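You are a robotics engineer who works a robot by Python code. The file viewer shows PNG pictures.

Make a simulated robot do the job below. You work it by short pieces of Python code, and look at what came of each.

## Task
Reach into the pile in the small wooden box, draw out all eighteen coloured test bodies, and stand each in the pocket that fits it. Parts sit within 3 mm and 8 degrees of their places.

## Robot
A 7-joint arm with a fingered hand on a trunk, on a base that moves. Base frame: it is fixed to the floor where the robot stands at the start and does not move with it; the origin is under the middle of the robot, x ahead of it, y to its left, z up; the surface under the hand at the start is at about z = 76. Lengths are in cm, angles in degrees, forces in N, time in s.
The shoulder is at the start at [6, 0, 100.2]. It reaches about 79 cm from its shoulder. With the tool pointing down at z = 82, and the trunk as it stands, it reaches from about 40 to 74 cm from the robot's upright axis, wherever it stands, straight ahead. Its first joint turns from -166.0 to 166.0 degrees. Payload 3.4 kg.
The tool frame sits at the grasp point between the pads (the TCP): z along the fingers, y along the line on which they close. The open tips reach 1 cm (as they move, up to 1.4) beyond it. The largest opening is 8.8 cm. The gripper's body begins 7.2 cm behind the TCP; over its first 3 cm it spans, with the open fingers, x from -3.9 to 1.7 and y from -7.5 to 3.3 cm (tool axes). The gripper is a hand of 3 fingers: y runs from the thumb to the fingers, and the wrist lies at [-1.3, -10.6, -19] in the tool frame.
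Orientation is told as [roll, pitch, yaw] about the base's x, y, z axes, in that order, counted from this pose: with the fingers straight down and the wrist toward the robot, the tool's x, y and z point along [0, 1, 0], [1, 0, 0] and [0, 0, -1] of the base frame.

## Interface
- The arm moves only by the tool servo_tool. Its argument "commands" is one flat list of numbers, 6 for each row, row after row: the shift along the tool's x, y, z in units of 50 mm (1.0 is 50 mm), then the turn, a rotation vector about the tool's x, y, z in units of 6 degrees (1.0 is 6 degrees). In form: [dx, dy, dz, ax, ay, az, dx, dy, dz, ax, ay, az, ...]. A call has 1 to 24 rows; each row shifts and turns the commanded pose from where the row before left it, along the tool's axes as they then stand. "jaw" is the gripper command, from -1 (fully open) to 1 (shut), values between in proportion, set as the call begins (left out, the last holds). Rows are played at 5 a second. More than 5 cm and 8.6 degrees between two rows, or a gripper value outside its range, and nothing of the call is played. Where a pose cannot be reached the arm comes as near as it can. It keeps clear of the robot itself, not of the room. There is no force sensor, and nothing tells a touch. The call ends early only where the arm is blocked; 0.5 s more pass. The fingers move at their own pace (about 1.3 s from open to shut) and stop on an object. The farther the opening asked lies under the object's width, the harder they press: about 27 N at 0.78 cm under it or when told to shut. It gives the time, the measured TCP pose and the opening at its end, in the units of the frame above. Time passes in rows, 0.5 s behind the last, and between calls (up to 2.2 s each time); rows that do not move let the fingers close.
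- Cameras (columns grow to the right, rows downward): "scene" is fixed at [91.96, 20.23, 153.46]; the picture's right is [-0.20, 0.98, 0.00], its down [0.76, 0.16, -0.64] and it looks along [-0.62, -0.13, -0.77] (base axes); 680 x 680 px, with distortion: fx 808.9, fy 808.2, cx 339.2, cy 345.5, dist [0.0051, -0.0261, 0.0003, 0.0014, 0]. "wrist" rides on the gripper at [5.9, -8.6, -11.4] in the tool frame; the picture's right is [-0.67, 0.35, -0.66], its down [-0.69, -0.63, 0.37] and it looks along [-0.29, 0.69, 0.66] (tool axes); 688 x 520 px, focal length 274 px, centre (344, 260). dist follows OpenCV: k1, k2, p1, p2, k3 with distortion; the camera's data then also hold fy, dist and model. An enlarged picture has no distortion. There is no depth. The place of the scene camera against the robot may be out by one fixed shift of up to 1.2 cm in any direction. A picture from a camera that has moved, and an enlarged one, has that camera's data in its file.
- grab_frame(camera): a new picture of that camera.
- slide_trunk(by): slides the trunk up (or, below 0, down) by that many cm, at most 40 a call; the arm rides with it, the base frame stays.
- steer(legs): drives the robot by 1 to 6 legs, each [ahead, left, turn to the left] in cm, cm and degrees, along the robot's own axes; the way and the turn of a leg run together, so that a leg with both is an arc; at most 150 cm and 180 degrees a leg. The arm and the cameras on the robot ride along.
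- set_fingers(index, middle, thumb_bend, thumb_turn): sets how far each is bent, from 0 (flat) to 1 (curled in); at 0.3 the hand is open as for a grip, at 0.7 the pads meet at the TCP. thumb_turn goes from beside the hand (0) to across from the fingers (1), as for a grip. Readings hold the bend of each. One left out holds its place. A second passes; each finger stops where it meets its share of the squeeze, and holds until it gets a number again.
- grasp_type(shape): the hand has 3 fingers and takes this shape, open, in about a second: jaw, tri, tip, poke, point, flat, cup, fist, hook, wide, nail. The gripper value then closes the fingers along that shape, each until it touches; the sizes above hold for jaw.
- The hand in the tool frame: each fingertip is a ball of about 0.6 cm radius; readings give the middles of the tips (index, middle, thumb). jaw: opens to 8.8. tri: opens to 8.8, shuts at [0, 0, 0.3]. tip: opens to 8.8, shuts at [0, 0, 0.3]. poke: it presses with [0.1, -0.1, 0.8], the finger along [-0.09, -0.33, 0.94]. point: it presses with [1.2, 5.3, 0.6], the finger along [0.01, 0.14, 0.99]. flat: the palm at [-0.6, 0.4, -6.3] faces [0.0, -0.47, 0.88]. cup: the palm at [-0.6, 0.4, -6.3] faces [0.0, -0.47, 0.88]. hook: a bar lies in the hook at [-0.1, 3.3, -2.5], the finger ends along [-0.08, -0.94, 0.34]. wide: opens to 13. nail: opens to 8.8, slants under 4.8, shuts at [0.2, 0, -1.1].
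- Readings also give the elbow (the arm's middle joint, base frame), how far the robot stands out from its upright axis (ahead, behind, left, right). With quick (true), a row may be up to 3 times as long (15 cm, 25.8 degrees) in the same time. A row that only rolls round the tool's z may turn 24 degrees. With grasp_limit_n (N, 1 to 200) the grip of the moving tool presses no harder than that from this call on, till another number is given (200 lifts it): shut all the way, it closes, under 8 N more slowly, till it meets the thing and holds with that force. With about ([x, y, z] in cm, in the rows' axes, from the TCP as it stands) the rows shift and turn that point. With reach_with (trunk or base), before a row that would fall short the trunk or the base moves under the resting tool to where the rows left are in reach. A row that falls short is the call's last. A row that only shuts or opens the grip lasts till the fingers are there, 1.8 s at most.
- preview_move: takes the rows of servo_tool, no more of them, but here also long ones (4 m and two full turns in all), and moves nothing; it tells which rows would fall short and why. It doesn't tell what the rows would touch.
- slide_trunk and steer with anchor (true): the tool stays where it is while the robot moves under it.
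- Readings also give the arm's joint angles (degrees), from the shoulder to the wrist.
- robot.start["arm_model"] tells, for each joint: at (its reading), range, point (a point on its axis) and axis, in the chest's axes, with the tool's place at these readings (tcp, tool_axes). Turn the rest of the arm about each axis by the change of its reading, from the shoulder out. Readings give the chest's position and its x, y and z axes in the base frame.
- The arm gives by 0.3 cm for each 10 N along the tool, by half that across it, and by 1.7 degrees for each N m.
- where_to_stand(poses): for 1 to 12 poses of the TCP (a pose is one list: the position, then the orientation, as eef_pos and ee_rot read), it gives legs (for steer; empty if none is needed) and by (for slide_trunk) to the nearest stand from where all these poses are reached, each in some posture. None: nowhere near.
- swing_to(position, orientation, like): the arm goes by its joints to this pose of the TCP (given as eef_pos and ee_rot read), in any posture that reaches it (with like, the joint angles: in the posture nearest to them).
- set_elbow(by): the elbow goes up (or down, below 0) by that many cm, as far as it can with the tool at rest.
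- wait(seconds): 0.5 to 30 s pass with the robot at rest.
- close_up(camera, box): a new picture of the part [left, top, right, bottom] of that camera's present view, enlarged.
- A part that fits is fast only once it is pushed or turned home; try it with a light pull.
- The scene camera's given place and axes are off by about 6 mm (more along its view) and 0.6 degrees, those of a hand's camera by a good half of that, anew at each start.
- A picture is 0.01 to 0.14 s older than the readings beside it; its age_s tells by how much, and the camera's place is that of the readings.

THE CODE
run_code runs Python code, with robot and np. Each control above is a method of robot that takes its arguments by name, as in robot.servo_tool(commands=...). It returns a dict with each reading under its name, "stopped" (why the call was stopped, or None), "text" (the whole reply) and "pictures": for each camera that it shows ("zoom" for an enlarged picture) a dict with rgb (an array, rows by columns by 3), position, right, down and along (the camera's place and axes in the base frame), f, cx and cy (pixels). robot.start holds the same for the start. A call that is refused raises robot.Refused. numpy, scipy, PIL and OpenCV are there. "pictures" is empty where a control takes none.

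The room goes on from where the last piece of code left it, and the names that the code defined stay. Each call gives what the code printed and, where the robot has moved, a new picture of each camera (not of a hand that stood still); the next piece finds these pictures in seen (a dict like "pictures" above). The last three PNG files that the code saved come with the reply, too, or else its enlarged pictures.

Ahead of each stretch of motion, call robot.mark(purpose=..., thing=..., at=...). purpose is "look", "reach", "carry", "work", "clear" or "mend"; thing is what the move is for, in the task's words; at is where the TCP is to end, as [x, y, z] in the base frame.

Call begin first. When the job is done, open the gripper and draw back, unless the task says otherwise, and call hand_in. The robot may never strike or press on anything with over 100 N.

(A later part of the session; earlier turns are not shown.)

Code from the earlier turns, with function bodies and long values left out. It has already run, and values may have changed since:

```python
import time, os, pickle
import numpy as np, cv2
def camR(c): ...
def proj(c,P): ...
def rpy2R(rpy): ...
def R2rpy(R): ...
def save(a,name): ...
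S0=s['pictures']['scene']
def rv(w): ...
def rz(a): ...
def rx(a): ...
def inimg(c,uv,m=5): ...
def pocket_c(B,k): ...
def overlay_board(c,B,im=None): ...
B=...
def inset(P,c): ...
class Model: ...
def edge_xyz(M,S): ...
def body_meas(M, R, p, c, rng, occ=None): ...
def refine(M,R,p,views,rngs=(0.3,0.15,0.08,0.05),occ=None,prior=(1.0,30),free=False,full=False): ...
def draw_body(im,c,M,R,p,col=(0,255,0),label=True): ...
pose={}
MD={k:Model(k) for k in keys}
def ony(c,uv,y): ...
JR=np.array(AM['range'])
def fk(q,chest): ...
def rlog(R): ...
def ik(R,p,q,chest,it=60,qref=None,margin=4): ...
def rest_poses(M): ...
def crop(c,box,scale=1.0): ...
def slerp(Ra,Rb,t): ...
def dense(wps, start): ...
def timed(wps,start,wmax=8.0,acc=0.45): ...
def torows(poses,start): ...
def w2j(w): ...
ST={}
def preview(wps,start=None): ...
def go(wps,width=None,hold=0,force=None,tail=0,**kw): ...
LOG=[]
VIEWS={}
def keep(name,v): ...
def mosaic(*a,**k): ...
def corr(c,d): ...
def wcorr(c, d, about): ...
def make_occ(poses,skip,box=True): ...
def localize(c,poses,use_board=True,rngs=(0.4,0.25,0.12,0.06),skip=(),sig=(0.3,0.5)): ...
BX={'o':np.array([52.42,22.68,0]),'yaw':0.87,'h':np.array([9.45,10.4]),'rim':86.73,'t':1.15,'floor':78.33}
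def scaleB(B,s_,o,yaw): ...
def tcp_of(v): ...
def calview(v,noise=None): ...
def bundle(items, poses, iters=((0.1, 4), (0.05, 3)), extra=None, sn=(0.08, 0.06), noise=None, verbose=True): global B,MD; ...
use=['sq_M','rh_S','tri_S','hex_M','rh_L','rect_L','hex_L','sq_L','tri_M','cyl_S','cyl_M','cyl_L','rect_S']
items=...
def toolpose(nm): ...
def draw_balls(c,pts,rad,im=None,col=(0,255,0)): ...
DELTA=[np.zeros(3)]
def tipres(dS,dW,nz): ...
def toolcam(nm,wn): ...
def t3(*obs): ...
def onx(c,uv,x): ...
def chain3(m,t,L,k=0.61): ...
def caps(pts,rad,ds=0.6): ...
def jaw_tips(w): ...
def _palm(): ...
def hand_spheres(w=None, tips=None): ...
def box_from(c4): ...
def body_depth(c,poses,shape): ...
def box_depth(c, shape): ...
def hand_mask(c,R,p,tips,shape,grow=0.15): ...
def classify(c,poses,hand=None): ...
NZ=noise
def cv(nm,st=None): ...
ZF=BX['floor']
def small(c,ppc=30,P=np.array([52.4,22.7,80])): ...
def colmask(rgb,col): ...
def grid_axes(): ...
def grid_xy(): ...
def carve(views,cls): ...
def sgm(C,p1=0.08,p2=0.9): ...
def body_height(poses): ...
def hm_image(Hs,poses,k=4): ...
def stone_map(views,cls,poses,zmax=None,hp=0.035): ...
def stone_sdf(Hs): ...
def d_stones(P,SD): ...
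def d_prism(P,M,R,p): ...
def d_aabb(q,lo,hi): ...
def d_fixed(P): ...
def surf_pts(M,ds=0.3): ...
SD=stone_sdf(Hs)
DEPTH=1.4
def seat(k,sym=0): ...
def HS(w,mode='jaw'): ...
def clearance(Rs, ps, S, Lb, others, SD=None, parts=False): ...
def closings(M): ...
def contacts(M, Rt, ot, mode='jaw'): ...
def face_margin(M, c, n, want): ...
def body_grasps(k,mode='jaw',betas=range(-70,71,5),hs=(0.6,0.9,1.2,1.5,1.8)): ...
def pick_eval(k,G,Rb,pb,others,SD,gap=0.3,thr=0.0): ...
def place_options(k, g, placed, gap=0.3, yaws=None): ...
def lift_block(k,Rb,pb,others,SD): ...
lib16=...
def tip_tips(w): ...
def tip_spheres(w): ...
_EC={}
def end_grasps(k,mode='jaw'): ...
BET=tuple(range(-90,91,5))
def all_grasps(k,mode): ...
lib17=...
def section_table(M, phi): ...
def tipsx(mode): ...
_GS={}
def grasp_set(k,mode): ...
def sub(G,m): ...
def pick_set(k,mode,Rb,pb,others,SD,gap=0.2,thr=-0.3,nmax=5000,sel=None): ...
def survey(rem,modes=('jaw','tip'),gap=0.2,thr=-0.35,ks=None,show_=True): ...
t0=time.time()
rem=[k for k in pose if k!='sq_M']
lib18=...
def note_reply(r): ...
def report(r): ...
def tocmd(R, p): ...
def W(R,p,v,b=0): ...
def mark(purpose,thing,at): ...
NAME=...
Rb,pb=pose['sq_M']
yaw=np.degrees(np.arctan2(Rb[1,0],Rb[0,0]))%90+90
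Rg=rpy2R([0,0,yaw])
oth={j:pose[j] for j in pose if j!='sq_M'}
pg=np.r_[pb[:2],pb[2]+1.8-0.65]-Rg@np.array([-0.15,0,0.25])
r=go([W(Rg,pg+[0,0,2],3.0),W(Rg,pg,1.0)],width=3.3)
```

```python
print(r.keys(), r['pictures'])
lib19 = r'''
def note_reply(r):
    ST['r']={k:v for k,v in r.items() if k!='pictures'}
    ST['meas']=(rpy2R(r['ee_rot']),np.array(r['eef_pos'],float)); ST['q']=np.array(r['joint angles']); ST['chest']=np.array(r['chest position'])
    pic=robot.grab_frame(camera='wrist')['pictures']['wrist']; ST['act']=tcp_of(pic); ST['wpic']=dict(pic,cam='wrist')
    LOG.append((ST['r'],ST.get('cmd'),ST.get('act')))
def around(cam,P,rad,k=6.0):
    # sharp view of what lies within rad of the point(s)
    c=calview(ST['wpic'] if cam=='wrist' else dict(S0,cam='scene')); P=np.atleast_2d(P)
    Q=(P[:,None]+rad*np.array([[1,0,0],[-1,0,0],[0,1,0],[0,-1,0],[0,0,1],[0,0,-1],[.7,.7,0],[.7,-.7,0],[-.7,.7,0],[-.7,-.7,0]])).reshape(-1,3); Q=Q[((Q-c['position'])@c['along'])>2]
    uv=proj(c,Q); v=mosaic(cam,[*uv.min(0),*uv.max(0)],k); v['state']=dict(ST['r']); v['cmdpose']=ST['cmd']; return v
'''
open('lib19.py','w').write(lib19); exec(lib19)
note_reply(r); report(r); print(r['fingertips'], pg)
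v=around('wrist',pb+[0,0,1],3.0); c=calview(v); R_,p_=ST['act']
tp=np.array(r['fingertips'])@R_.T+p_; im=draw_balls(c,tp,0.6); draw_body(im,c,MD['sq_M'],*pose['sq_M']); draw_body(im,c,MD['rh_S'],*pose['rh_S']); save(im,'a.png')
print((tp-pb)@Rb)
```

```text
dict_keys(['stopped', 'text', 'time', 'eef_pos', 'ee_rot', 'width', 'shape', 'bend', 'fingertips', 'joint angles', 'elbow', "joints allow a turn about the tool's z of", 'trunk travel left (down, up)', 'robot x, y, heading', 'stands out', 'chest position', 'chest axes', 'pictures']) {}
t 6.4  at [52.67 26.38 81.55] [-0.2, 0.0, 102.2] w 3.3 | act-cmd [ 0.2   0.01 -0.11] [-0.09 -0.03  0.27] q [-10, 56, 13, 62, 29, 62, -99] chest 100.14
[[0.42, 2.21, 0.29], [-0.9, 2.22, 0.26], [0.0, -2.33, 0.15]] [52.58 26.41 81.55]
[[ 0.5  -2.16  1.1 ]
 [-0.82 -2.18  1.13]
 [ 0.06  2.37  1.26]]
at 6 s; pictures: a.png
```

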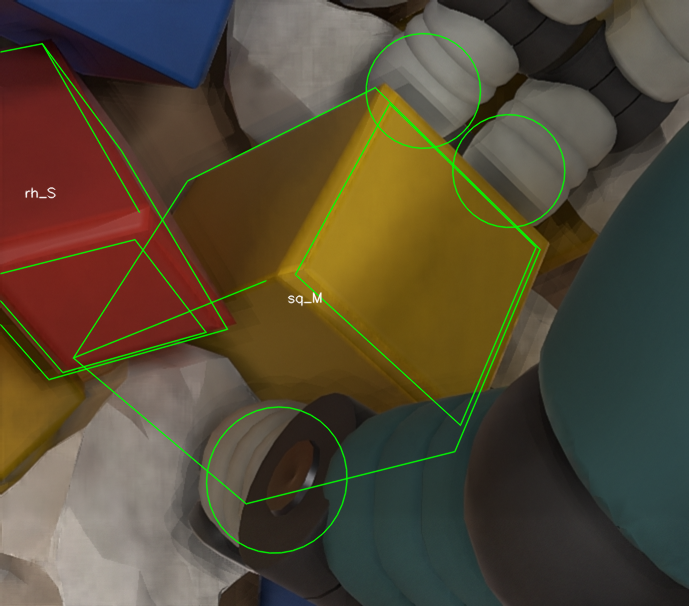

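```python
keep('w3',mosaic('wrist',[0,140,430,520],3.0))
r=go([],hold=1,width=0.0,force=12); print(r['fingertips'],r['bend'])
v=around('wrist',pb+[0,0,1],3.0); c=calview(v); R_,p_=ST['act']
def held_occ(R,p,tips,other=None):
    S,_=hand_spheres(tips=tips); C=S[:,:3]@R.T+p
    def occ(c,A):
        d=c['position']-A; L=np.linalg.norm(d,axis=1); d=d/L[:,None]; keepS=np.linalg.norm(C-c['position'],axis=1)>S[:,3]+0.6
        w=C[keepS][None]-A[:,None]; t=(w*d[:,None]).sum(-1); q=np.linalg.norm(w-t[...,None]*d[:,None],axis=-1)
        o=((q<S[keepS,3]+0.03)&(t>0.1)&(t<L[:,None])).any(1)
        return o if other is None else o|other(c,A)
    return occ
Rn,pn,info=refine(MD['sq_M'],*pose['sq_M'],[c],occ=held_occ(R_,p_,r['fingertips'],make_occ(pose,'sq_M')),prior=(0.3,10)); print(pn-pb,np.degrees(rlog(Rn@Rb.T)),info)
im=draw_balls(c,np.array(r['fingertips'])@R_.T+p_,0.6); draw_body(im,c,MD['sq_M'],Rn,pn); save(im,'a.png')
```

```text
1 rows t 7.7  at [52.73 26.31 81.52] [-0.3, 0.1, 102.2] w 2.35 | act-cmd [ 0.26 -0.06 -0.14] [-0.15 -0.13  0.22] q [-10, 56, 13, 62, 29, 62, -99] chest 100.14
[[0.52, 1.69, 0.34], [-0.88, 1.71, 0.31], [-0.08, -1.46, 0.24]] [0.61, 0.6, 0.6, 1.0]
[0.12 0.11 0.08] [-0.72 -0.33 -1.17] {'inl': [0.22], 'med': 0.0018}
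at 8 s; pictures: scene, wrist, a.png
```

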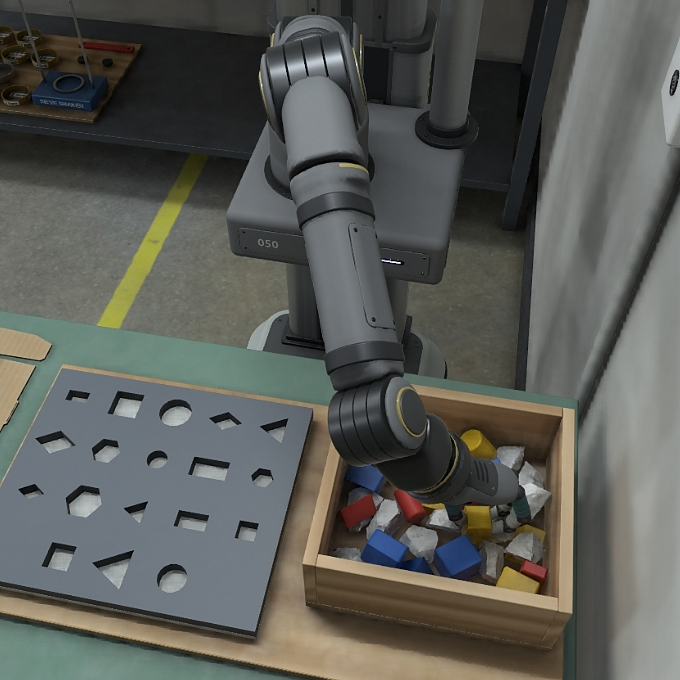

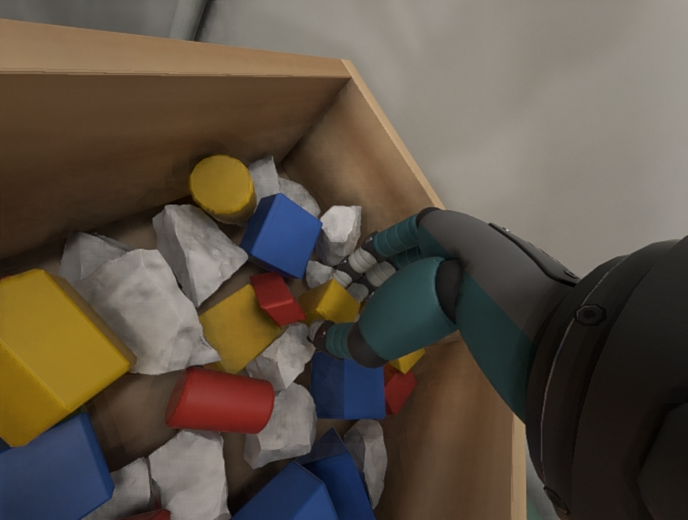

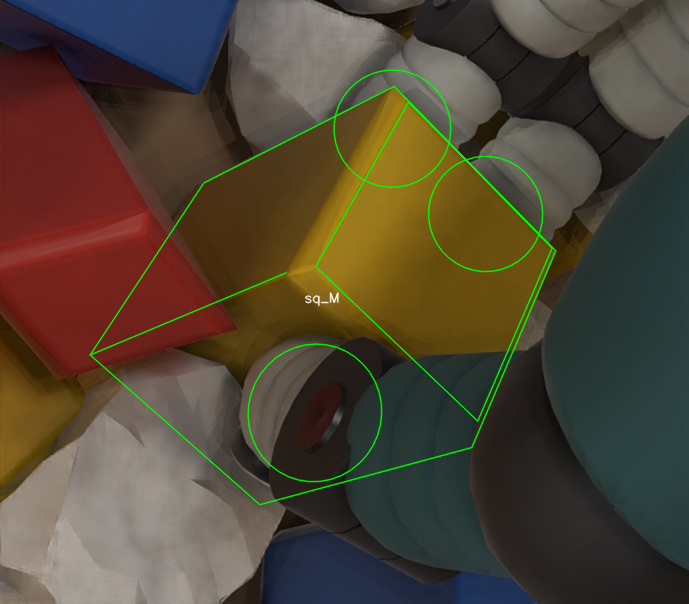

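```python
lib20 = r'''
def held_occ(R,p,tips,other=None):
    S,_=hand_spheres(tips=tips); C=S[:,:3]@R.T+p
    def occ(c,A):
        d=c['position']-A; L=np.linalg.norm(d,axis=1); d=d/L[:,None]; keepS=np.linalg.norm(C-c['position'],axis=1)>S[:,3]+0.6
        w=C[keepS][None]-A[:,None]; t=(w*d[:,None]).sum(-1); q=np.linalg.norm(w-t[...,None]*d[:,None],axis=-1)
        o=((q<S[keepS,3]-0.08)&(t>0.1)&(t<L[:,None])).any(1)
        return o if other is None else o|other(c,A)
    return occ
def arm_clear(P):
    # upper arm, forearm and wrist housing against the fixed things
    S=np.vstack([caps([P[1],P[3]],[5.5,5.0],3),caps([P[3],P[4],P[5]],[5.0,4.5,4.6],3)]); S=S[S[:,0]>22]
    return (d_fixed(S[:,:3])-S[:,3]).min() if len(S) else 9
def track(poses,q,chest):
    Q=[];worst=0;ac=9
    R0_,p0_,_,_=fk(ST['q'],ST['chest']); dp=p0_-ST['act'][1]
    for R,p in poses:
        q,ep,er,P=ik(R,p+dp,q,chest,it=25,margin=2); worst=max(worst,ep,er/3); Q.append(q); ac=min(ac,arm_clear(P))
    return np.array(Q),worst,ac
def check(wps,w=None,mode='jaw',held=None,skip=(),pv=True,tips=None):
    # wps in commanded poses
    ps=timed(wps,ST['cmd'],wmax=8); D=dense(wps,ST['cmd'])[::4]; Ra,pa=ST['act']; Rc,pc=ST['cmd']
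    Rs=np.array([Ra@Rc.T@d[0] for d in D]); Ps=np.array([d[1]+pa-pc for d in D]); oth={k:v for k,v in pose.items() if k not in skip and (held is None or k!=held[0])}
    S,Lb=hand_spheres(tips=ST['r']['fingertips'] if tips is None else tips) if w is None else HS(w,mode); c=clearance(Rs,Ps,S,Lb,oth,SD,parts=True)
    txt='rows %d hand: '%len(ps)+' '.join('%s %.2f@%d%%'%(n,c[:,i].min(),100*c[:,i].argmin()/len(c)) for i,n in enumerate(('fixed','bodies','stones')))
    if held is not None:
        k,Rh,ph=held; Pk=surf_pts(MD[k],0.5)@Rh.T+ph; c=clearance(Rs,Ps,np.c_[Pk,np.zeros(len(Pk))],np.zeros(len(Pk),int),oth,SD,parts=True); far=np.linalg.norm(Ps-Ps[0],axis=1)>4
        if far.any(): txt+=' | body (after 4 cm): '+str(c[far].min(0).round(2))
    Q,worst,ac=track(ps,ST['q'],ST['chest']); txt+=' | ik %.2f arm %.1f q %s'%(worst,ac,Q[-1].round().astype(int).tolist())
    if pv: txt+=' | '+preview(wps)['text'].split('\nfingertips')[0]
    print(txt); return txt
def inhand(k):
    R,p=ST['act']; Rb,pb=pose[k]; return k,R.T@Rb,R.T@(pb-p)
def tool_for(held,Rb,pb):
    k,Rh,ph=held; R=Rb@Rh.T; return R,pb-R@ph
def best_sym(held,Rt):
    # the seat in the pocket that needs the tool nearest to the orientation Rt
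    k,Rh,ph=held; M=MD[k]
    if M.shape=='cyl':
        opts=[rz(a)@f for a in np.arange(0,360,0.5) for f in (np.eye(3),rx(180))]
    else: opts=M.sym
    return min((seat(k,s_) for s_ in opts),key=lambda o:np.linalg.norm(rlog((o[0]@Rh.T).T@Rt)))
'''
open('lib20.py','w').write(lib20); exec(lib20)
k='sq_M'; held=inhand(k); Rs_,ps_=best_sym(held,rpy2R([0,0,0])); Rp,pp=tool_for(held,Rs_,ps_); print(R2rpy(Rp),pp)
R_,p_=ST['act']
wps=[W(R_,p_+[0,0,2.0],1.2),W(R_,np.r_[p_[:2],92.5],4.0,4),W(slerp(R_,Rp,0.85),np.r_[pp[:2]+[-1,5],91.5],4.6,5),W(Rp,pp+[0,0,DEPTH+1.0],3.0)]
check(wps,held=held)
```

```text
[-0.36  0.33  0.89] [ 63.93 -13.4   81.12]
rows 18 hand: fixed 2.23@0% bodies 0.51@0% stones 0.38@0% | body (after 4 cm): [1.17 1.08 1.98] | ik 0.02 arm 3.9 q [9, 46, -13, 76, 41, 28, -47] | every row is in reach
at 8 s; pictures: scene, wrist
```

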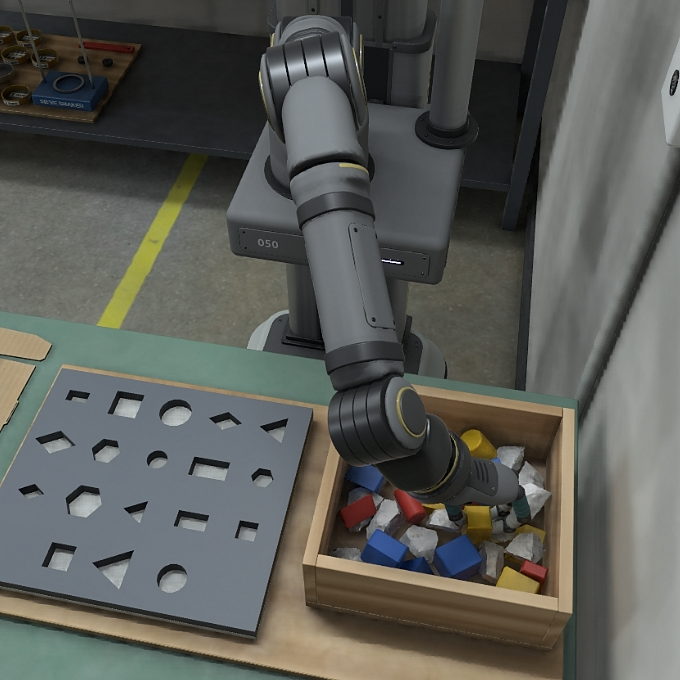

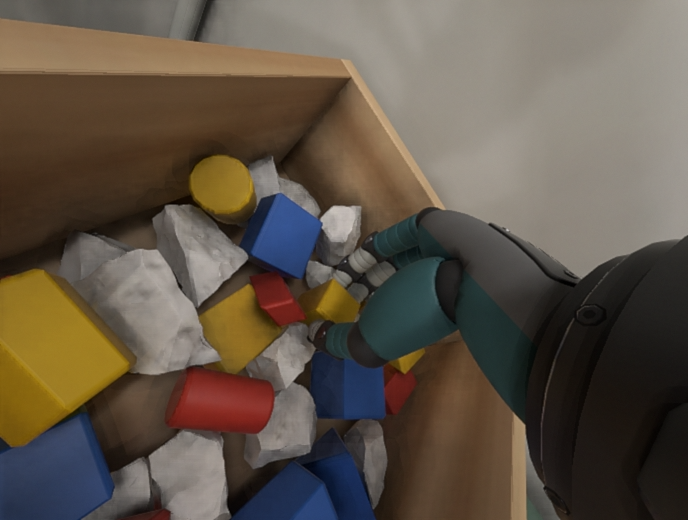

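```python
mark('carry',NAME[k],pp)
r=go(wps); print(r['fingertips'])
R_,p_=ST['act']; pose[k]=(R_@held[1],R_@held[2]+p_)
keep('w4',mosaic('wrist',[0,170,430,520],4.0)); vs=around('scene',pose[k][1],4.0)
cw,x,info=localize(calview(VIEWS['w4']),{},rngs=(0.3,0.15,0.06),skip=()); print(info)
cs_=calview(vs)
Rn,pn,info=refine(MD[k],*pose[k],[cw,cs_],occ=held_occ(R_,p_,r['fingertips']),prior=(0.5,10),full=True); print(pn-ps_,np.degrees(rlog(Rn@Rs_.T)),info)
ims=[]
for c in (cw,cs_):
    m=proj(c,pn-[0,0,1]); h=4.0*c['f']/((pn-c['position'])@c['along']); cc=crop(c,(m[0]-h,m[1]-h,m[0]+h,m[1]+h),280/h); im=overlay_board(cc,B); draw_body(im,cc,MD[k],Rn,pn,(255,0,255),False); ims.append(im[:556,:556])
save(np.hstack(ims),'a.png')
```

```text
18 rows t 11.9  at [ 63.82 -13.36  83.45] [0.0, 0.3, 0.5] w 2.22 | act-cmd [ 0.16 -0.01 -0.22] [ 0.21 -0.21 -0.16] q [8, 48, -14, 75, 44, 29, -48] chest 100.31
[[0.47, 1.62, 0.3], [-0.88, 1.71, 0.31], [0.0, -1.63, 0.18]]
{'n': 115, 'board': 115, 'inl': 0.98, 'med': 0.0015, 'rot': array([-0.01,  0.17,  0.19]), 'sh': array([ 0.07, -0.17, -0.15])}
[-0.11 -0.27  2.37] [-0.25  1.58 -0.11] {'inl': [0.72, 0.61], 'med': 0.0032, 'sd': array([0.  , 0.  , 0.  , 0.  , 0.  , 0.01])}
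at 12 s; pictures: scene, wrist, a.png
```

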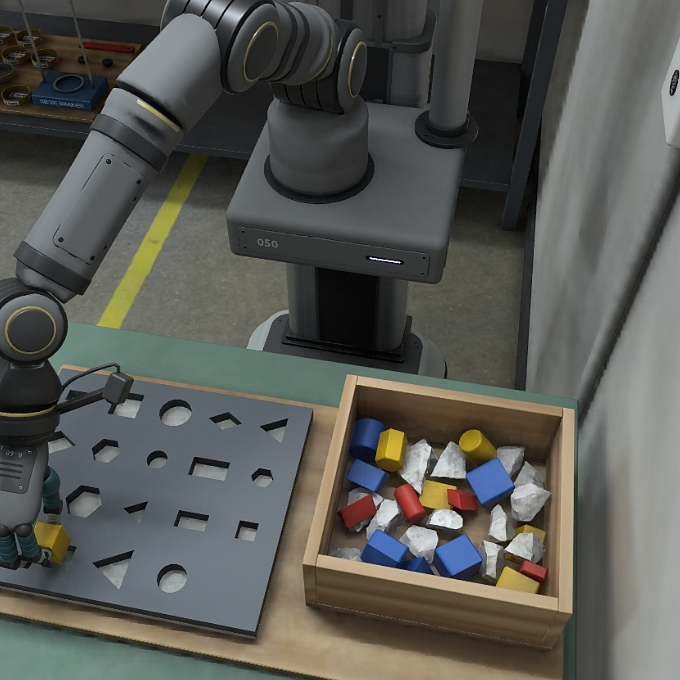

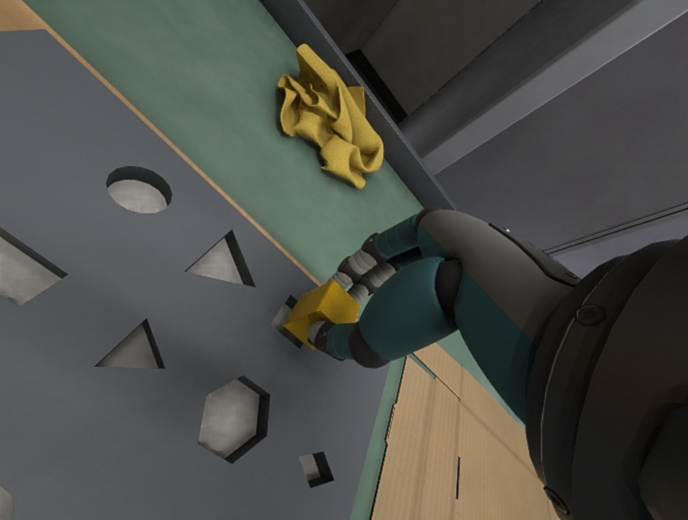

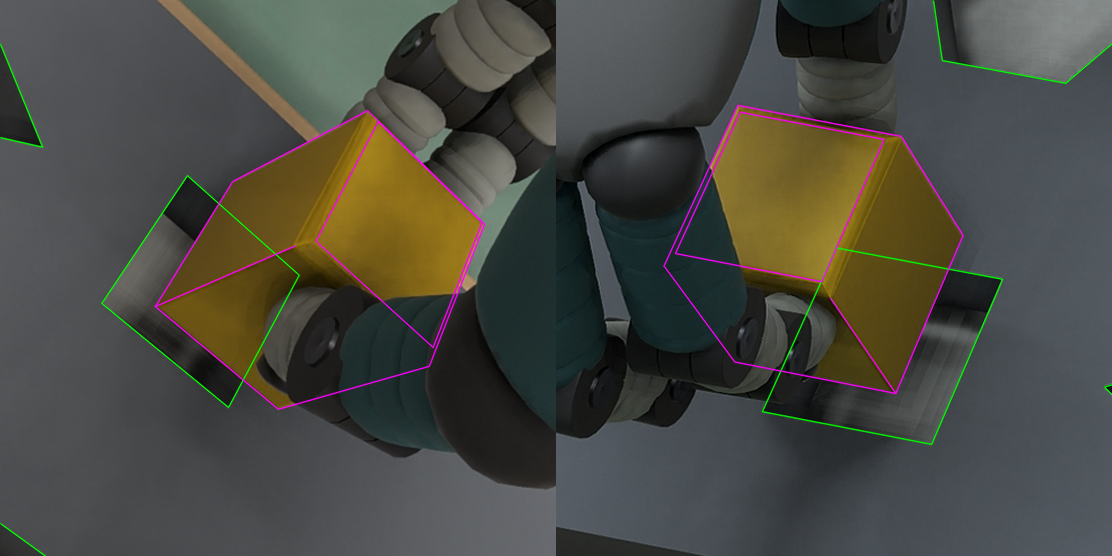

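```python
src=open('lib10.py').read().replace("        for k in ks: poses[k]=(rv(bp[k][:3])@poses[k][0],poses[k][1]+bp[k][3:])\n","        r,pr=res(o.x,True)\n        for k in ks: poses[k]=(rv(bp[k][:3])@poses[k][0],poses[k][1]+bp[k][3:])\n").replace("r,pr=res(o.x,True); d={}","d={}")
open('lib10.py','w').write(src); exec(src)
pose0=dict(pose); pose0['sq_M']=(Rb,pb)
def init_noise(nm,poses,board=True):
    c=calview(VIEWS[nm]); cl_,x,info=localize(c,poses,use_board=board); t=tcp_of(VIEWS[nm])[1]; Q=camR(cl_)@camR(c).T
    NZ[nm]=np.r_[rlog(Q),cl_['position']-(t+Q@(c['position']-t))]; print(nm,info)
init_noise('w3',{j:pose0[j] for j in use},False); init_noise('w4',{})
items+=[('w3','w3',['rh_S','hex_M','rect_L','cyl_S','cyl_M','sq_L','hex_L','rh_L'],None),('w4','w4',[],('sq_M',))]
old={j:pose0[j] for j in pose0}
t0=time.time(); NZ=bundle(items,pose0,noise=NZ,iters=((0.06,3),(0.05,3)),extra=tipres,sn=(0.06,0.1)); print(time.time()-t0,DELTA)
print({j:(pose0[j][1]-old[j][1]).round(2) for j in ('cyl_L','rect_S','sq_M')})
```

```text
w3 {'n': 501, 'board': 0, 'inl': 0.98, 'med': 0.0061, 'rot': array([-0.03,  0.06, -0.03]), 'sh': array([-0.01, -0.07, -0.07])}
w4 {'n': 115, 'board': 115, 'inl': 1.0, 'med': 0.0015, 'rot': array([-0.01,  0.18,  0.19]), 'sh': array([ 0.08, -0.17, -0.15])}
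S [-0.16 -0.02 -0.08] [ 0.4  -0.27 -0.52] 0.0007 W [-0.26  0.22  0.01] [-0.   -0.04 -0.4 ] -0.0002 sdW [0.08 0.05 0.08]
board [54.65 -7.63 79.35] 0.744 sd [0.05 0.05 0.11] pitch 6.199666666666666 {'clr': np.float64(0.07276013181832547), 'H': np.float64(3.6097899069565744), 'ch': 0.15}
w0 [-0.04 -0.05 -0.02] [-0.02 -0.02  0.01]
w1 [ 0.03 -0.04 -0.  ] [ 0.02 -0.01  0.03]
w2 [-0.05  0.02 -0.11] [0.   0.02 0.05]
w3 [-0.02  0.04 -0.06] [ 0.   -0.06  0.02]
w4 [-0.05  0.05  0.15] [ 0.02 -0.06 -0.05]
{('sbox', False): (935, 0.18), ('sbrd', True): (359, 0.06), ('w0box', False): (958, 0.19), ('w0brd', True): (272, 0.12), ('w1', False): (906, 0.19), ('w1', True): (59, 0.07), ('w2', False): (733, 0.16), ('w3', False): (433, 0.18), ('w4', True): (104, 0.1)}
extra [-2.12 -1.18 -0.31 -1.34  1.41  1.22  1.02  0.06 -1.38  1.49  1.22  0.01 -1.31 -0.81 -0.16  0.73 -0.98 -0.43 -0.44  0.33  0.39 -0.07  0.67]
48.526893854141235 [array([ 0.05, -0.01,  0.08])]
{'cyl_L': array([0.  , 0.05, 0.01]), 'rect_S': array([-0.05, -0.01,  0.  ]), 'sq_M': array([-0.04,  0.01,  0.  ])}
at 12 s; pictures: none, as the robot has not moved
```

```python
lib21 = r'''
PLACED=[]
def measure_held(k,held=None,rngs=(0.4,0.25,0.12,0.06,0.04),name=None,seatpose=None,pic=True,prior=(0.5,12)):
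    R_,p_=ST['act']
    if held is not None: pose[k]=(R_@held[1],R_@held[2]+p_)
    c0=calview(ST['wpic']); ctr=np.array([pocket_c(B,j) for j in B['pk']]); z=(ctr-c0['position'])@c0['along']; uv=proj(c0,ctr); ok=(z>3)&inimg(c0,uv,0)&(uv[:,0]<480)
    pts=np.vstack([uv[ok],proj(c0,pose[k][1])+[[-60,-60],[60,60]]]); lo=pts.min(0)-25; hi=pts.max(0)+25
    vw=mosaic('wrist',[lo[0],lo[1],min(hi[0],500),hi[1]],3.0); vw['state']=dict(ST['r']); vw['cmdpose']=ST['cmd']
    if name: keep(name,vw)
    cw,x,i1=localize(calview(vw),{j:pose[j] for j in PLACED},rngs=(0.25,0.12,0.06),skip=tuple(PLACED)+(k,),sig=(0.1,0.15))
    cs_=calview(around('scene',pose[k][1],3.6)); cz=around('wrist',pose[k][1],3.0); cz=wcorr(calview(cz),x,calview(vw)['position']+15*vw['along'] if False else calview(vw)['position']+15*calview(vw)['along'])
    oth={j:pose[j] for j in PLACED}; occ=held_occ(R_,p_,ST['r']['fingertips'],make_occ(oth,k,False) if oth else None)
    Rn,pn,info=refine(MD[k],*pose[k],[cz,cs_],occ=occ,prior=prior,rngs=rngs); pose[k]=(Rn,pn); ST['views']=(cz,cs_)
    print('cam',{a:i1.get(a) for a in('n','inl','rot','sh')},'body',info)
    if pic: picture(k,(cz,cs_))
    return Rn,pn
def picture(k,views,name='a.png',px=230,rad=3.4):
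    ims=[]; Rn,pn=pose[k]
    for c in views:
        m=proj(c,pn); h=rad*c['f']/((pn-c['position'])@c['along']); cc=crop(c,(m[0]-h,m[1]-h,m[0]+h,m[1]+h),px/h); im=overlay_board(cc,B); draw_body(im,cc,MD[k],Rn,pn,(255,0,255),False); ims.append(im[:2*px-6,:2*px-6])
    save(np.hstack(ims),name)
def seat_err(k):
    Rn,pn=pose[k]; M=MD[k]
    if M.shape=='cyl':
        a=Rn[:,2]*np.sign(Rn[2,2]); w=np.cross(a,[0,0,1.]); Q=rv(w/max(np.linalg.norm(w),1e-9)*np.arcsin(min(np.linalg.norm(w),1))); Rs=Q@Rn; ps=seat(k)[1]
        yw=(np.degrees(np.arctan2(Rs[1,0],Rs[0,0]))-B['yaw']+11.25)%22.5-11.25
    else: Rs,ps=min((seat(k,i) for i in range(len(M.sym))),key=lambda o:np.linalg.norm(rlog(o[0].T@Rn)))
    return Rs,ps,pn-ps,np.degrees(rlog(Rn@Rs.T))
def body_to(k,Rt,pt):
    # the command that takes the held body to this pose
    Rn,pn=pose[k]; Q=Rt@Rn.T; Rc,pc=ST['cmd']; Ra,pa=ST['act']; return Q@Rc,pt+Q@(pa-pn)+(pc-pa)
def insert(k,lift=0.1):
    Rs,ps,e,w=seat_err(k); print('error before',e.round(2),w.round(1)); held=inhand(k); top=min(e[2],DEPTH+0.35)
    go([(*body_to(k,Rs,ps+[0,0,top]),0.6,0.15),(*body_to(k,Rs,ps+[0,0,lift]),0.6)])
    return held
'''
open('lib21.py','w').write(lib21); exec(lib21)
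for j in pose0:
    if j in use and j!='sq_M': pose[j]=pose0[j]
BX['yaw']=B['yaw']
ST['act']=tcp_of(ST['wpic'])
measure_held(k,pic=False); held=insert(k)
measure_held(k,held); print(seat_err(k)[2:])
```

```text
cam {'n': 99, 'inl': 0.97, 'rot': array([-0.06,  0.07,  0.14]), 'sh': array([ 0.02, -0.06, -0.06])} body {'inl': [0.71, 0.65], 'med': 0.0033}
error before [-0.11 -0.27  2.37] [-0.3  1.7 -0.3]
4 rows t 13.3  at [ 63.9  -13.15  81.15] [0.2, -1.1, 0.8] w 2.22 | act-cmd [ 0.16 -0.07 -0.24] [ 0.11  0.15 -0.07] q [11, 49, -10, 77, 46, 24, -53] chest 100.31
cam {'n': 86, 'inl': 0.95, 'rot': array([-0.01, -0.06, -0.09]), 'sh': array([-0.01, -0.06,  0.03])} body {'inl': [0.43, 0.29], 'med': 0.005}
(array([-0.06, -0.06,  0.17]), array([-0.54,  0.83, -0.13]))
at 13 s; pictures: scene, wrist, a.png
```

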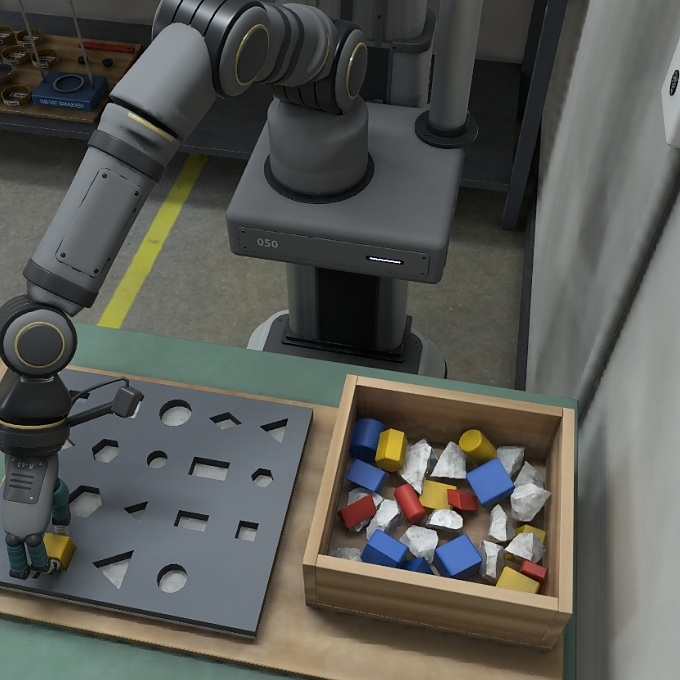

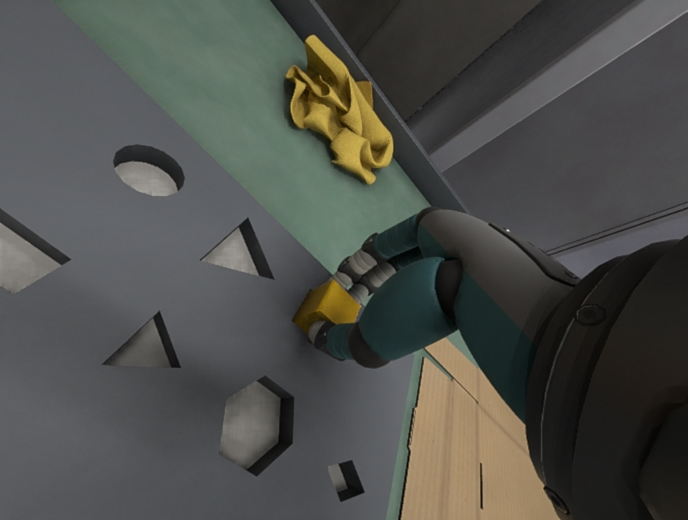

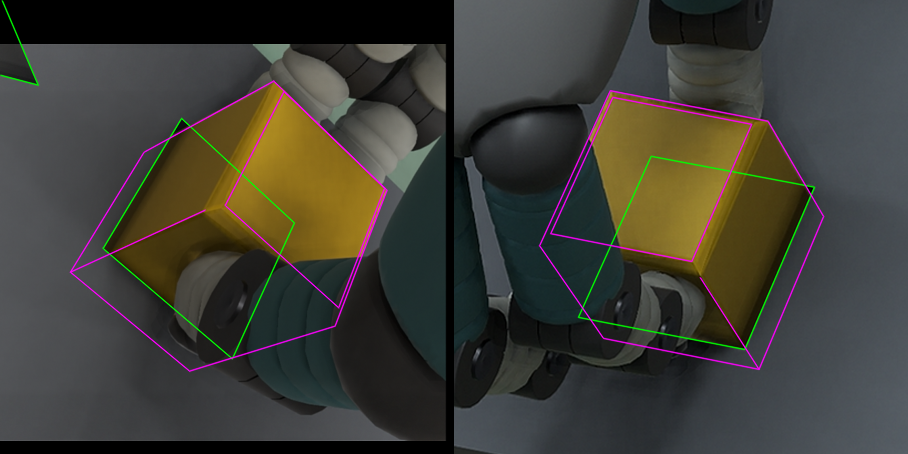

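```python
lib22 = r'''
_make_occ=make_occ
def make_occ(poses,skip,box=True):
    f=_make_occ(poses,skip,box)
    def occ(c,A):
        b=(A-B['o'])@rz(B['yaw']); return f(c,A)|((np.abs(b[:,0])<12.7)&(np.abs(b[:,1])<15)&(b[:,2]<0.06))
    return occ
def place_set(k,G,mode,placed,gap=0.25,lifts=(0.1,0.5,0.9),need=0.25):
    # for each grip and each way round in the pocket: tool pose and least lift
    M=MD[k]; syms=M.sym[:M.k] if M.shape!='cyl' else [rz(a) for a in np.arange(0,360,15)]; fl=M.sym[M.k]; n=len(G['w'])
    Rt=np.where((G['up']>0)[:,None,None],G['Rt'],fl@G['Rt']); ot=np.where((G['up']>0)[:,None],G['ot'],G['ot']@fl.T)
    R=np.stack([seat(k,s_)[0]@Rt for s_ in syms],1); p=np.stack([ot@seat(k,s_)[0].T+seat(k,s_)[1] for s_ in syms],1)
    lift=np.full(R.shape[:2],9.0); wo=np.round((G['w']+2*gap)/0.2)*0.2; okr=reach_ok(R.reshape(-1,3,3),p.reshape(-1,3)).reshape(lift.shape)
    for w in np.unique(wo):
        S,Lb=HS(w,mode)
        for l in lifts[::-1]:
            i,j=np.where((wo==w)[:,None]&okr&((lift<2) if l!=lifts[-1] else True))
            if len(i): c=clearance(R[i,j],p[i,j]+[0,0,l],S,Lb,placed); m=c>need; lift[i[m],j[m]]=l
    return R,p,lift
def reach_ok(R,p,slack=0.0):
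    # rough test: the wrist within the arm's length, and the wrist's bend within its range for some elbow
    Wp=p+R@np.array([-1.28,-10.59,-18.98]); sh=ST['chest']+[6.05,-0.07,0]; v=Wp-sh; d=np.linalg.norm(v,axis=1); ax=R@np.array([0,0.6,0.8])
    a=np.degrees(np.arccos(np.clip((ax*v).sum(1)/d,-1,1))); off=np.degrees(np.arccos(np.clip((d*d+31.4**2-26.3**2)/(2*d*31.4),-1,1)))
    return (d<56.8+slack)&(d>22)&(a-off<108)&(Wp[:,0]>20)
def interp_poses(a,b,n=8): return [(slerp(a[0],b[0],t),a[1]+(b[1]-a[1])*t) for t in np.linspace(0,1,n+1)[1:]]
def up_(a,z): return (a[0],np.r_[a[1][:2],z])
def leg(q,a,b):
    n=max(3,int(np.degrees(np.linalg.norm(rlog(a[0].T@b[0])))/15)+1)
    Q,worst,ac=track([up_(a,90)]+interp_poses(up_(a,91),up_(b,91),n)+[b],q,ST['chest']); lim=np.minimum(Q-JR[:,0],JR[:,1]-Q).min()
    return Q[-1],worst,ac,lim,np.abs(np.diff(np.vstack([q,Q]),axis=0)).sum(0).max(),np.degrees(np.linalg.norm(rlog(a[0].T@b[0])))
def rem_():
    return [j for j in pose if j not in PLACED]
def gcost(G):
    return -np.minimum(G['cl'],0.4)*4+np.maximum(G['al']-12,0)/14+np.maximum(0.4-G['mg'],0)*3+np.maximum(np.abs(G['beta'])-35,0)/30*(G['beta']<900)+G['off']*0.3
def plan(k,mode,nbest=3,gap=0.2,thr=0.0,bmax=75,ntry=40,placed=None,sel=None,start=None,verbose=True):
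    oth={j:pose[j] for j in pose if j!=k}; placed={j:pose[j] for j in PLACED} if placed is None else placed
    G=pick_set(k,mode,*pose[k],oth,SD,gap=gap,thr=thr,sel=lambda G:(np.abs(G['beta'])<=bmax)&(True if sel is None else sel(G)))
    n0=len(G['w'])
    if n0: G=sub(G,reach_ok(G['R'],G['p']))
    if len(G['w'])==0:
        if verbose: print(k,mode,'no grip',n0)
        return []
    G=sub(G,np.argsort(gcost(G))[:700]); R,p,lift=place_set(k,G,mode,placed); start=start or (ST['q'],ST['act'])
    ang=lambda A,B_:np.degrees(np.arccos(np.clip((np.einsum('...ij,...ij->...',A,B_)-1)/2,-1,1)))
    C=gcost(G)[:,None]+np.where(lift<2,lift*0.8,99)+(ang(R,G['R'][:,None])+ang(G['R'],start[1][0])[:,None])/200
    out=[];tried=[];cache={}
    for f in np.argsort(C.ravel()):
        i,j=np.unravel_index(f,C.shape)
        if C[i,j]>50 or len(tried)>=ntry or len(out)>=nbest: break
        if any(ang(G['R'][i],a)<12 and ang(R[i,j],b)<12 for a,b in tried): continue
        tried.append((G['R'][i],R[i,j])); pk=(G['R'][i],G['p'][i]); pl=(R[i,j],p[i,j])
        l1=leg(start[0],start[1],pk)
        if l1[1]>0.15 or l1[2]<0.5: continue
        l2=leg(l1[0],pk,pl)
        if l2[1]>0.15 or l2[2]<0.5: continue
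        g={n:v[i] for n,v in G.items()}; g.update(k=k,mode=mode,Rp=R[i,j],pp=p[i,j],lift=lift[i,j],cost=C[i,j],q1=l1[0],q2=l2[0]); out.append(g)
        if verbose: print('%s %s cost %.2f cl %.2f al %.0f mg %.2f beta %.0f h %.2f w %.2f lift %.1f pick %s place %s turn %.0f %.0f lim %.0f %.0f'%(k,mode,C[i,j],g['cl'],g['al'],g['mg'],g['beta'],g['h'],g['w'],g['lift'],R2rpy(pk[0]).round().astype(int),R2rpy(pl[0]).round().astype(int),l1[5],l2[5],l1[3],l2[3]))
    if not out and verbose: print(k,mode,'grips',n0,len(G['w']),'placeable',int((lift<2).any(1).sum()),'tried',len(tried),'none')
    return out
def scan_box(thr=9,ks=None,pic=False):
    v=mosaic('scene',[318,385,572,612]); c=calview(v); ref=ST.get('boxview'); moved=[]
    if ref is not None:
        M=np.array([[c['f']/ref['f'],0,c['cx']-ref['cx']*c['f']/ref['f']],[0,c['f']/ref['f'],c['cy']-ref['cy']*c['f']/ref['f']]]); a=cv2.warpAffine(ref['rgb'],M,c['rgb'].shape[1::-1])
        ST['diff']=(a,c['rgb'])
    for k in (ks or [j for j in rem_() if inbox(pose[j][1])]):
        R,p=pose[k]; occ=make_occ(pose,k); S,uv,n,wt,ppc=body_meas(MD[k],R,p,c,0.12,occ)
        if len(S)<12: moved.append((k,'hidden?')); continue
        e=np.abs(((proj(c,edge_xyz(MD[k],S)[0]@R.T+p)-uv)*n).sum(1))/ppc
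        if np.median(e)>0.03: moved.append((k,round(float(np.median(e)),2)))
    ST['boxview']=c; print('moved:',moved)
    if pic:
        a,b=ST['diff']; d=np.abs(cv2.GaussianBlur(a,(0,0),2).astype(int)-cv2.GaussianBlur(b,(0,0),2)).max(2)
        cc=crop(c,(0,0,*c['rgb'].shape[1::-1]),0.6); im=cc['rgb'].copy()
        for j in rem_(): draw_body(im,cc,MD[j],*pose[j])
        dd=cv2.resize(np.clip(d*4,0,255).astype(np.uint8),None,fx=0.3,fy=0.3,interpolation=cv2.INTER_AREA); dd=np.pad(dd,((0,im.shape[0]-dd.shape[0]),(0,0)))
        save(np.hstack([im,np.repeat(dd[...,None],3,2)]),'b.png')
    return c
def inbox(p):
    q=(p-BX['o'])@rz(BX['yaw']); return abs(q[0])<BX['h'][0] and abs(q[1])<BX['h'][1]
'''
open('lib22.py','w').write(lib22); exec(lib22)
PLACED.append('sq_M'); pose['sq_M']=seat_err('sq_M')[:2]
ST['boxview']=cv('sbox'); scan_box(pic=True)
t0=time.time(); PL={}
for k in ['rh_S','cyl_M','cyl_S','tri_S','hex_M','hex_L','sq_L']:
    for mode in ('jaw','tip'): PL[k,mode]=plan(k,mode,nbest=2)
print(time.time()-t0)
```

```text
moved: [('rh_S', 0.04), ('hex_M', 0.06), ('rect_M', 0.04), ('tri_L', 0.04), ('rh_M', 0.04), ('sq_S', 'hidden?'), ('hex_S', 'hidden?')]
rh_S jaw no grip 0
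rh_S tip cost -0.15 cl 0.29 al 15 mg 0.35 beta -35 h 0.51 w 2.69 lift 0.1 pick [11  0 39] place [-35   0  91] turn 40 68 lim 46 7
rh_S tip cost -0.15 cl 0.30 al 16 mg 0.36 beta -20 h 0.51 w 2.69 lift 0.1 pick [26  0 39] place [-20   0  91] turn 46 68 lim 52 26
cyl_M jaw no grip 0
cyl_M tip cost 0.77 cl 0.16 al 20 mg 0.35 beta -25 h 0.51 w 2.59 lift 0.1 pick [ -4  29 -49] place [-25   0 -44] turn 57 36 lim 42 25
cyl_M tip cost 0.81 cl 0.16 al 20 mg 0.35 beta -25 h 0.51 w 2.59 lift 0.1 pick [ -4  29 -49] place [-25   0 -29] turn 57 43 lim 42 44
cyl_S jaw cost 3.14 cl 0.05 al 23 mg 0.35 beta 70 h 1.06 w 2.06 lift 0.5 pick [-19   4 -56] place [ 70   0 -59] turn 60 89 lim 21 5
cyl_S jaw cost 3.15 cl 0.05 al 23 mg 0.35 beta 70 h 1.06 w 2.06 lift 0.5 pick [-19   4 -56] place [ 70   0 -44] turn 60 89 lim 21 10
cyl_S tip cost 2.11 cl 0.37 al 33 mg 0.59 beta 65 h 0.76 w 1.72 lift 0.1 pick [-24   4 -56] place [ 65   0 -59] turn 61 89 lim 9 5
cyl_S tip cost 2.11 cl 0.37 al 33 mg 0.59 beta 65 h 0.76 w 1.72 lift 0.1 pick [-24   4 -56] place [ 65   0 -44] turn 61 89 lim 9 11
tri_S jaw cost 2.30 cl 0.38 al 33 mg 0.77 beta 55 h 1.41 w 1.29 lift 0.9 pick [-35  -6  44] place [55  0  1] turn 54 96 lim 26 27
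tri_S jaw cost 2.90 cl 0.29 al 32 mg 0.35 beta 70 h 1.06 w 1.20 lift 0.5 pick [-20  -6  44] place [70  0  1] turn 46 96 lim 30 31
tri_S tip cost 1.92 cl 0.33 al 31 mg 0.60 beta 50 h 0.76 w 0.87 lift 0.5 pick [-40  -6  44] place [50  0  1] turn 57 96 lim 25 25
tri_S tip cost 1.94 cl 0.33 al 31 mg 0.60 beta 50 h 0.76 w 0.87 lift 0.1 pick [-40  -6  44] place [  50    0 -119] turn 57 164 lim 25 19
hex_M jaw cost 3.37 cl 0.25 al 31 mg 0.52 beta -65 h 1.41 w 2.02 lift 0.9 pick [26 14 90] place [-65   0  91] turn 90 92 lim 27 2
hex_M jaw cost 3.41 cl 0.25 al 31 mg 0.52 beta -65 h 1.41 w 2.02 lift 0.9 pick [26 14 90] place [-65   0  31] turn 90 99 lim 27 9
hex_M tip cost 1.61 cl 0.45 al 32 mg 1.24 beta -50 h 1.41 w 2.03 lift 0.1 pick [41 14 90] place [-50   0  91] turn 93 92 lim 9 2
hex_M tip cost 1.65 cl 0.50 al 32 mg 0.59 beta -50 h 0.76 w 2.03 lift 0.1 pick [41 14 90] place [-50   0  31] turn 93 99 lim 7 8
hex_L jaw cost 2.69 cl 0.34 al 32 mg 0.55 beta -60 h 1.41 w 2.46 lift 0.9 pick [ 26  -4 -20] place [-60   0  31] turn 32 96 lim 39 25
hex_L jaw cost 2.85 cl 0.34 al 32 mg 0.55 beta -60 h 1.41 w 2.46 lift 0.9 pick [ 26  -4 -20] place [-60   0  91] turn 32 129 lim 39 26
hex_L tip cost 3.18 cl 0.21 al 31 mg 1.23 beta -60 h 1.41 w 2.27 lift 0.9 pick [ 26  -4 -20] place [-60   0  31] turn 32 96 lim 39 25
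hex_L tip cost 3.35 cl 0.21 al 31 mg 1.23 beta -60 h 1.41 w 2.27 lift 0.9 pick [ 26  -4 -20] place [-60   0  91] turn 32 129 lim 39 25
sq_L jaw cost 1.67 cl 0.44 al 14 mg 0.68 beta 75 h 1.41 w 3.09 lift 0.9 pick [-15   0  39] place [75  0  1] turn 41 96 lim 52 25
sq_L jaw cost 2.07 cl 0.25 al 12 mg 0.72 beta 65 h 1.41 w 3.08 lift 0.9 pick [-25   0  39] place [  65    0 -179] turn 45 153 lim 51 2
sq_L tip cost 0.40 cl 0.41 al 11 mg 1.24 beta 60 h 1.41 w 3.12 lift 0.1 pick [-30   7  39] place [60  0  8] turn 50 96 lim 54 24
sq_L tip cost 0.73 cl 0.39 al 1 mg 0.89 beta 70 h 1.06 w 3.09 lift 0.1 pick [-20   0  39] place [70  0  1] turn 43 96 lim 51 28
14.692471027374268
at 13 s; pictures: b.png
```

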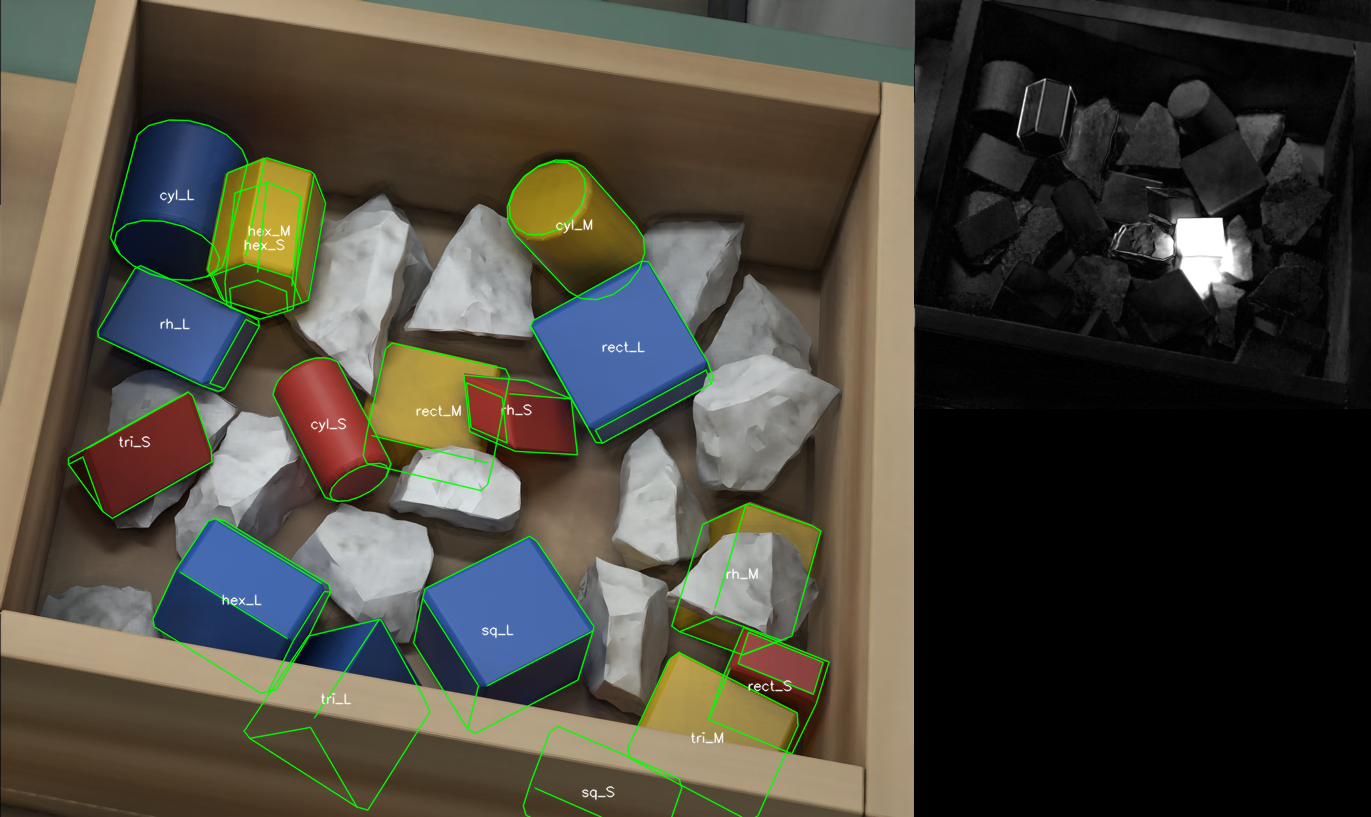

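```python
src=open('lib17.py').read()
src=src.replace("for n in('Rt','ot','w','al','mg','beta','h','up','off')","for n in('Rt','ot','w','al','mg','beta','h','up','off','cv')")
src=src.replace("al=np.zeros(len(U))\n","al=np.zeros(len(U)); aa=[]\n").replace("al=np.maximum(al,ae)\n","al=np.maximum(al,ae); aa.append(np.array(a))\n")
src=src.replace("('off',np.abs(U))):","('off',np.abs(U)),('cv',np.degrees(np.abs(aa[0]-aa[1]).max(0))/2)):").replace("al=np.zeros(len(E)),","al=np.zeros(len(E)),cv=np.zeros(len(E)),")
src=src.replace("c=-np.minimum(G['cl'],0.35)*3+G['al']/40+np.minimum(np.abs(G['beta']),100)/60+np.random.RandomState(0).rand(len(G['w']))*1.0","c=gcost(G)+np.random.RandomState(0).rand(len(G['w']))*1.5")
open('lib17.py','w').write(src); exec(src)
def gcost(G):
    return -np.minimum(G['cl'],0.4)*4+np.maximum(G['al']-12,0)/FR[0]+np.maximum(G['cv']-5.5,0)/2.5+np.maximum(0.45-G['mg'],0)*3+np.maximum(np.abs(G['beta'])-40,0)/30*(G['beta']<900)+G['off']*0.3
FR=[14]
c=ST['boxview']
for j in ('hex_M','rh_S'):
    R,p,info=refine(MD[j],*pose[j],[c],occ=make_occ(pose,j),prior=(0.05,5),rngs=(0.2,0.1,0.05)); print(j,p-pose[j][1],np.degrees(rlog(R@pose[j][0].T)),info); pose[j]=(R,p)
# rect_M from all views
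V3=cv('w3'); best=[]
for Rr,h in rest_poses(MD['rect_M'])[1:]:
    if h>1: continue
    for yw in (-3,87):
        for dy in (-0.3,0,0.3):
            R,p,info=refine(MD['rect_M'],rz(yw)@Rr,np.r_[pose['rect_M'][1][:2]+[0,dy],ZF+h],[cv('sbox'),cv('w0box','w0'),cv('w1'),cv('w2'),V3],occ=make_occ(pose0,'rect_M'),rngs=(0.3,0.15,0.06)); best.append((sum(info['inl']),R,p,info))
best.sort(key=lambda b:-b[0]); print([(round(b[0],2),b[2].round(2),b[1][:,2].round(2)) for b in best]); pose['rect_M']=best[0][1:3]
def simulate(order=None,steps=17,thr=0.0):
    sp=dict(pose); spl=list(PLACED); start=(ST['q'],ST['act'])
    try:
        for it in range(steps):
            opts=[]
            for k in rem_():
                if [j for j,d in lift_block(k,*pose[k],{j:pose[j] for j in rem_() if j!=k},SD).items() if d<-0.4]: continue
                for mode in ('jaw','tip'): opts+=plan(k,mode,nbest=1,ntry=10,start=start,verbose=False,thr=thr)
            if not opts: print('stuck',rem_()); break
            opts.sort(key=lambda g:g['cost']); print(' '.join('%s/%s:%.1f(b%.0f,a%.0f)'%(g['k'],g['mode'][0],g['cost'],g['beta'],g['al']) for g in opts))
            g=opts[0] if not order or it>=len(order) else [g for g in opts if g['k']==order[it]][0]; PLACED.append(g['k']); pose[g['k']]=seat(g['k']); start=(g['q2'],(g['Rp'],g['pp']))
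    finally:
        pose.clear(); pose.update(sp); PLACED[:]=spl
t0=time.time(); simulate(); print(time.time()-t0)
```

```text
hex_M [ 0.22 -0.03  0.32] [ 1.25 -0.24  0.35] {'inl': [0.79], 'med': 0.0027}
rh_S [-0.03 -0.01  0.01] [ 0.02 -0.94 -0.32] {'inl': [0.83], 'med': 0.0018}
[(1.63, array([50.14, 22.52, 79.2 ]), array([ 0.05,  1.  , -0.  ])), (1.6, array([50.13, 22.27, 79.21]), array([ 0.05,  1.  , -0.  ])), (1.29, array([50.18, 22.6 , 79.37]), array([0.06, 0.98, 0.17])), (0.79, array([50.11, 22.45, 79.34]), array([ 0.91, -0.17,  0.38])), (0.67, array([50.14, 22.38, 78.87]), array([ 0.97, -0.09, -0.22])), (0.63, array([50.13, 22.61, 79.25]), array([ 0.94, -0.11,  0.33]))]
sq_L/t:0.2(b60,a11) cyl_M/t:0.9(b-25,a30) hex_M/t:1.3(b-50,a31) sq_L/j:1.7(b70,a6) tri_S/t:1.8(b50,a31) cyl_S/t:1.9(b65,a32) tri_S/j:2.1(b55,a33) rh_S/t:2.3(b-40,a15) hex_M/j:2.5(b-60,a31) hex_L/j:2.5(b-60,a32) hex_L/t:3.0(b-60,a31) cyl_S/j:3.2(b70,a23) rect_L/t:5.1(b-65,a21) rect_L/j:6.7(b65,a31)
cyl_M/t:1.0(b-25,a30) hex_M/t:1.3(b-50,a31) tri_S/t:2.0(b50,a31) cyl_S/t:2.1(b65,a32) tri_S/j:2.3(b55,a33) rh_S/t:2.3(b-15,a16) hex_M/j:2.5(b-60,a31) hex_L/j:2.6(b-60,a32) hex_L/t:3.1(b-60,a31) cyl_S/j:3.4(b70,a23) rect_L/t:5.5(b65,a21) rect_L/j:6.7(b65,a31)
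hex_M/t:1.6(b-50,a31) cyl_S/t:1.7(b65,a32) tri_S/t:1.9(b50,a31) tri_S/j:2.3(b55,a33) rh_S/t:2.5(b-40,a15) hex_L/j:2.7(b-60,a32) hex_M/j:2.7(b-60,a31) cyl_S/j:3.0(b70,a23) hex_L/t:3.1(b-60,a31) rect_L/t:5.7(b65,a21) rect_L/j:6.9(b65,a31)
cyl_S/t:1.7(b50,a33) tri_S/t:1.7(b50,a31) rh_S/t:2.5(b-40,a15) tri_S/j:2.6(b50,a34) hex_L/j:3.2(b-60,a32) hex_L/t:3.6(b-60,a31) cyl_S/j:3.7(b70,a23) rect_L/t:5.1(b65,a21) rect_L/j:6.3(b65,a31)
tri_S/t:2.0(b50,a31) tri_S/j:2.3(b55,a33) rh_S/t:2.3(b-15,a16) hex_L/j:2.7(b-60,a32) hex_L/t:3.2(b-60,a31) rect_L/t:5.5(b65,a21)
rh_S/t:2.3(b-15,a16) rh_L/t:3.3(b40,a30) rect_L/t:5.1(b-65,a21) rh_L/j:6.7(b75,a29)
rect_L/t:2.8(b70,a11) hex_L/j:3.1(b-60,a32) rh_L/t:3.3(b40,a30) hex_L/t:3.6(b-60,a31) rh_L/j:6.9(b75,a29)
stuck ['hex_L', 'rh_L', 'rect_M', 'tri_L', 'tri_M', 'rect_S', 'rh_M', 'cyl_L', 'sq_S', 'hex_S']
106.89216089248657
at 13 s; pictures: none, as the robot has not moved
```

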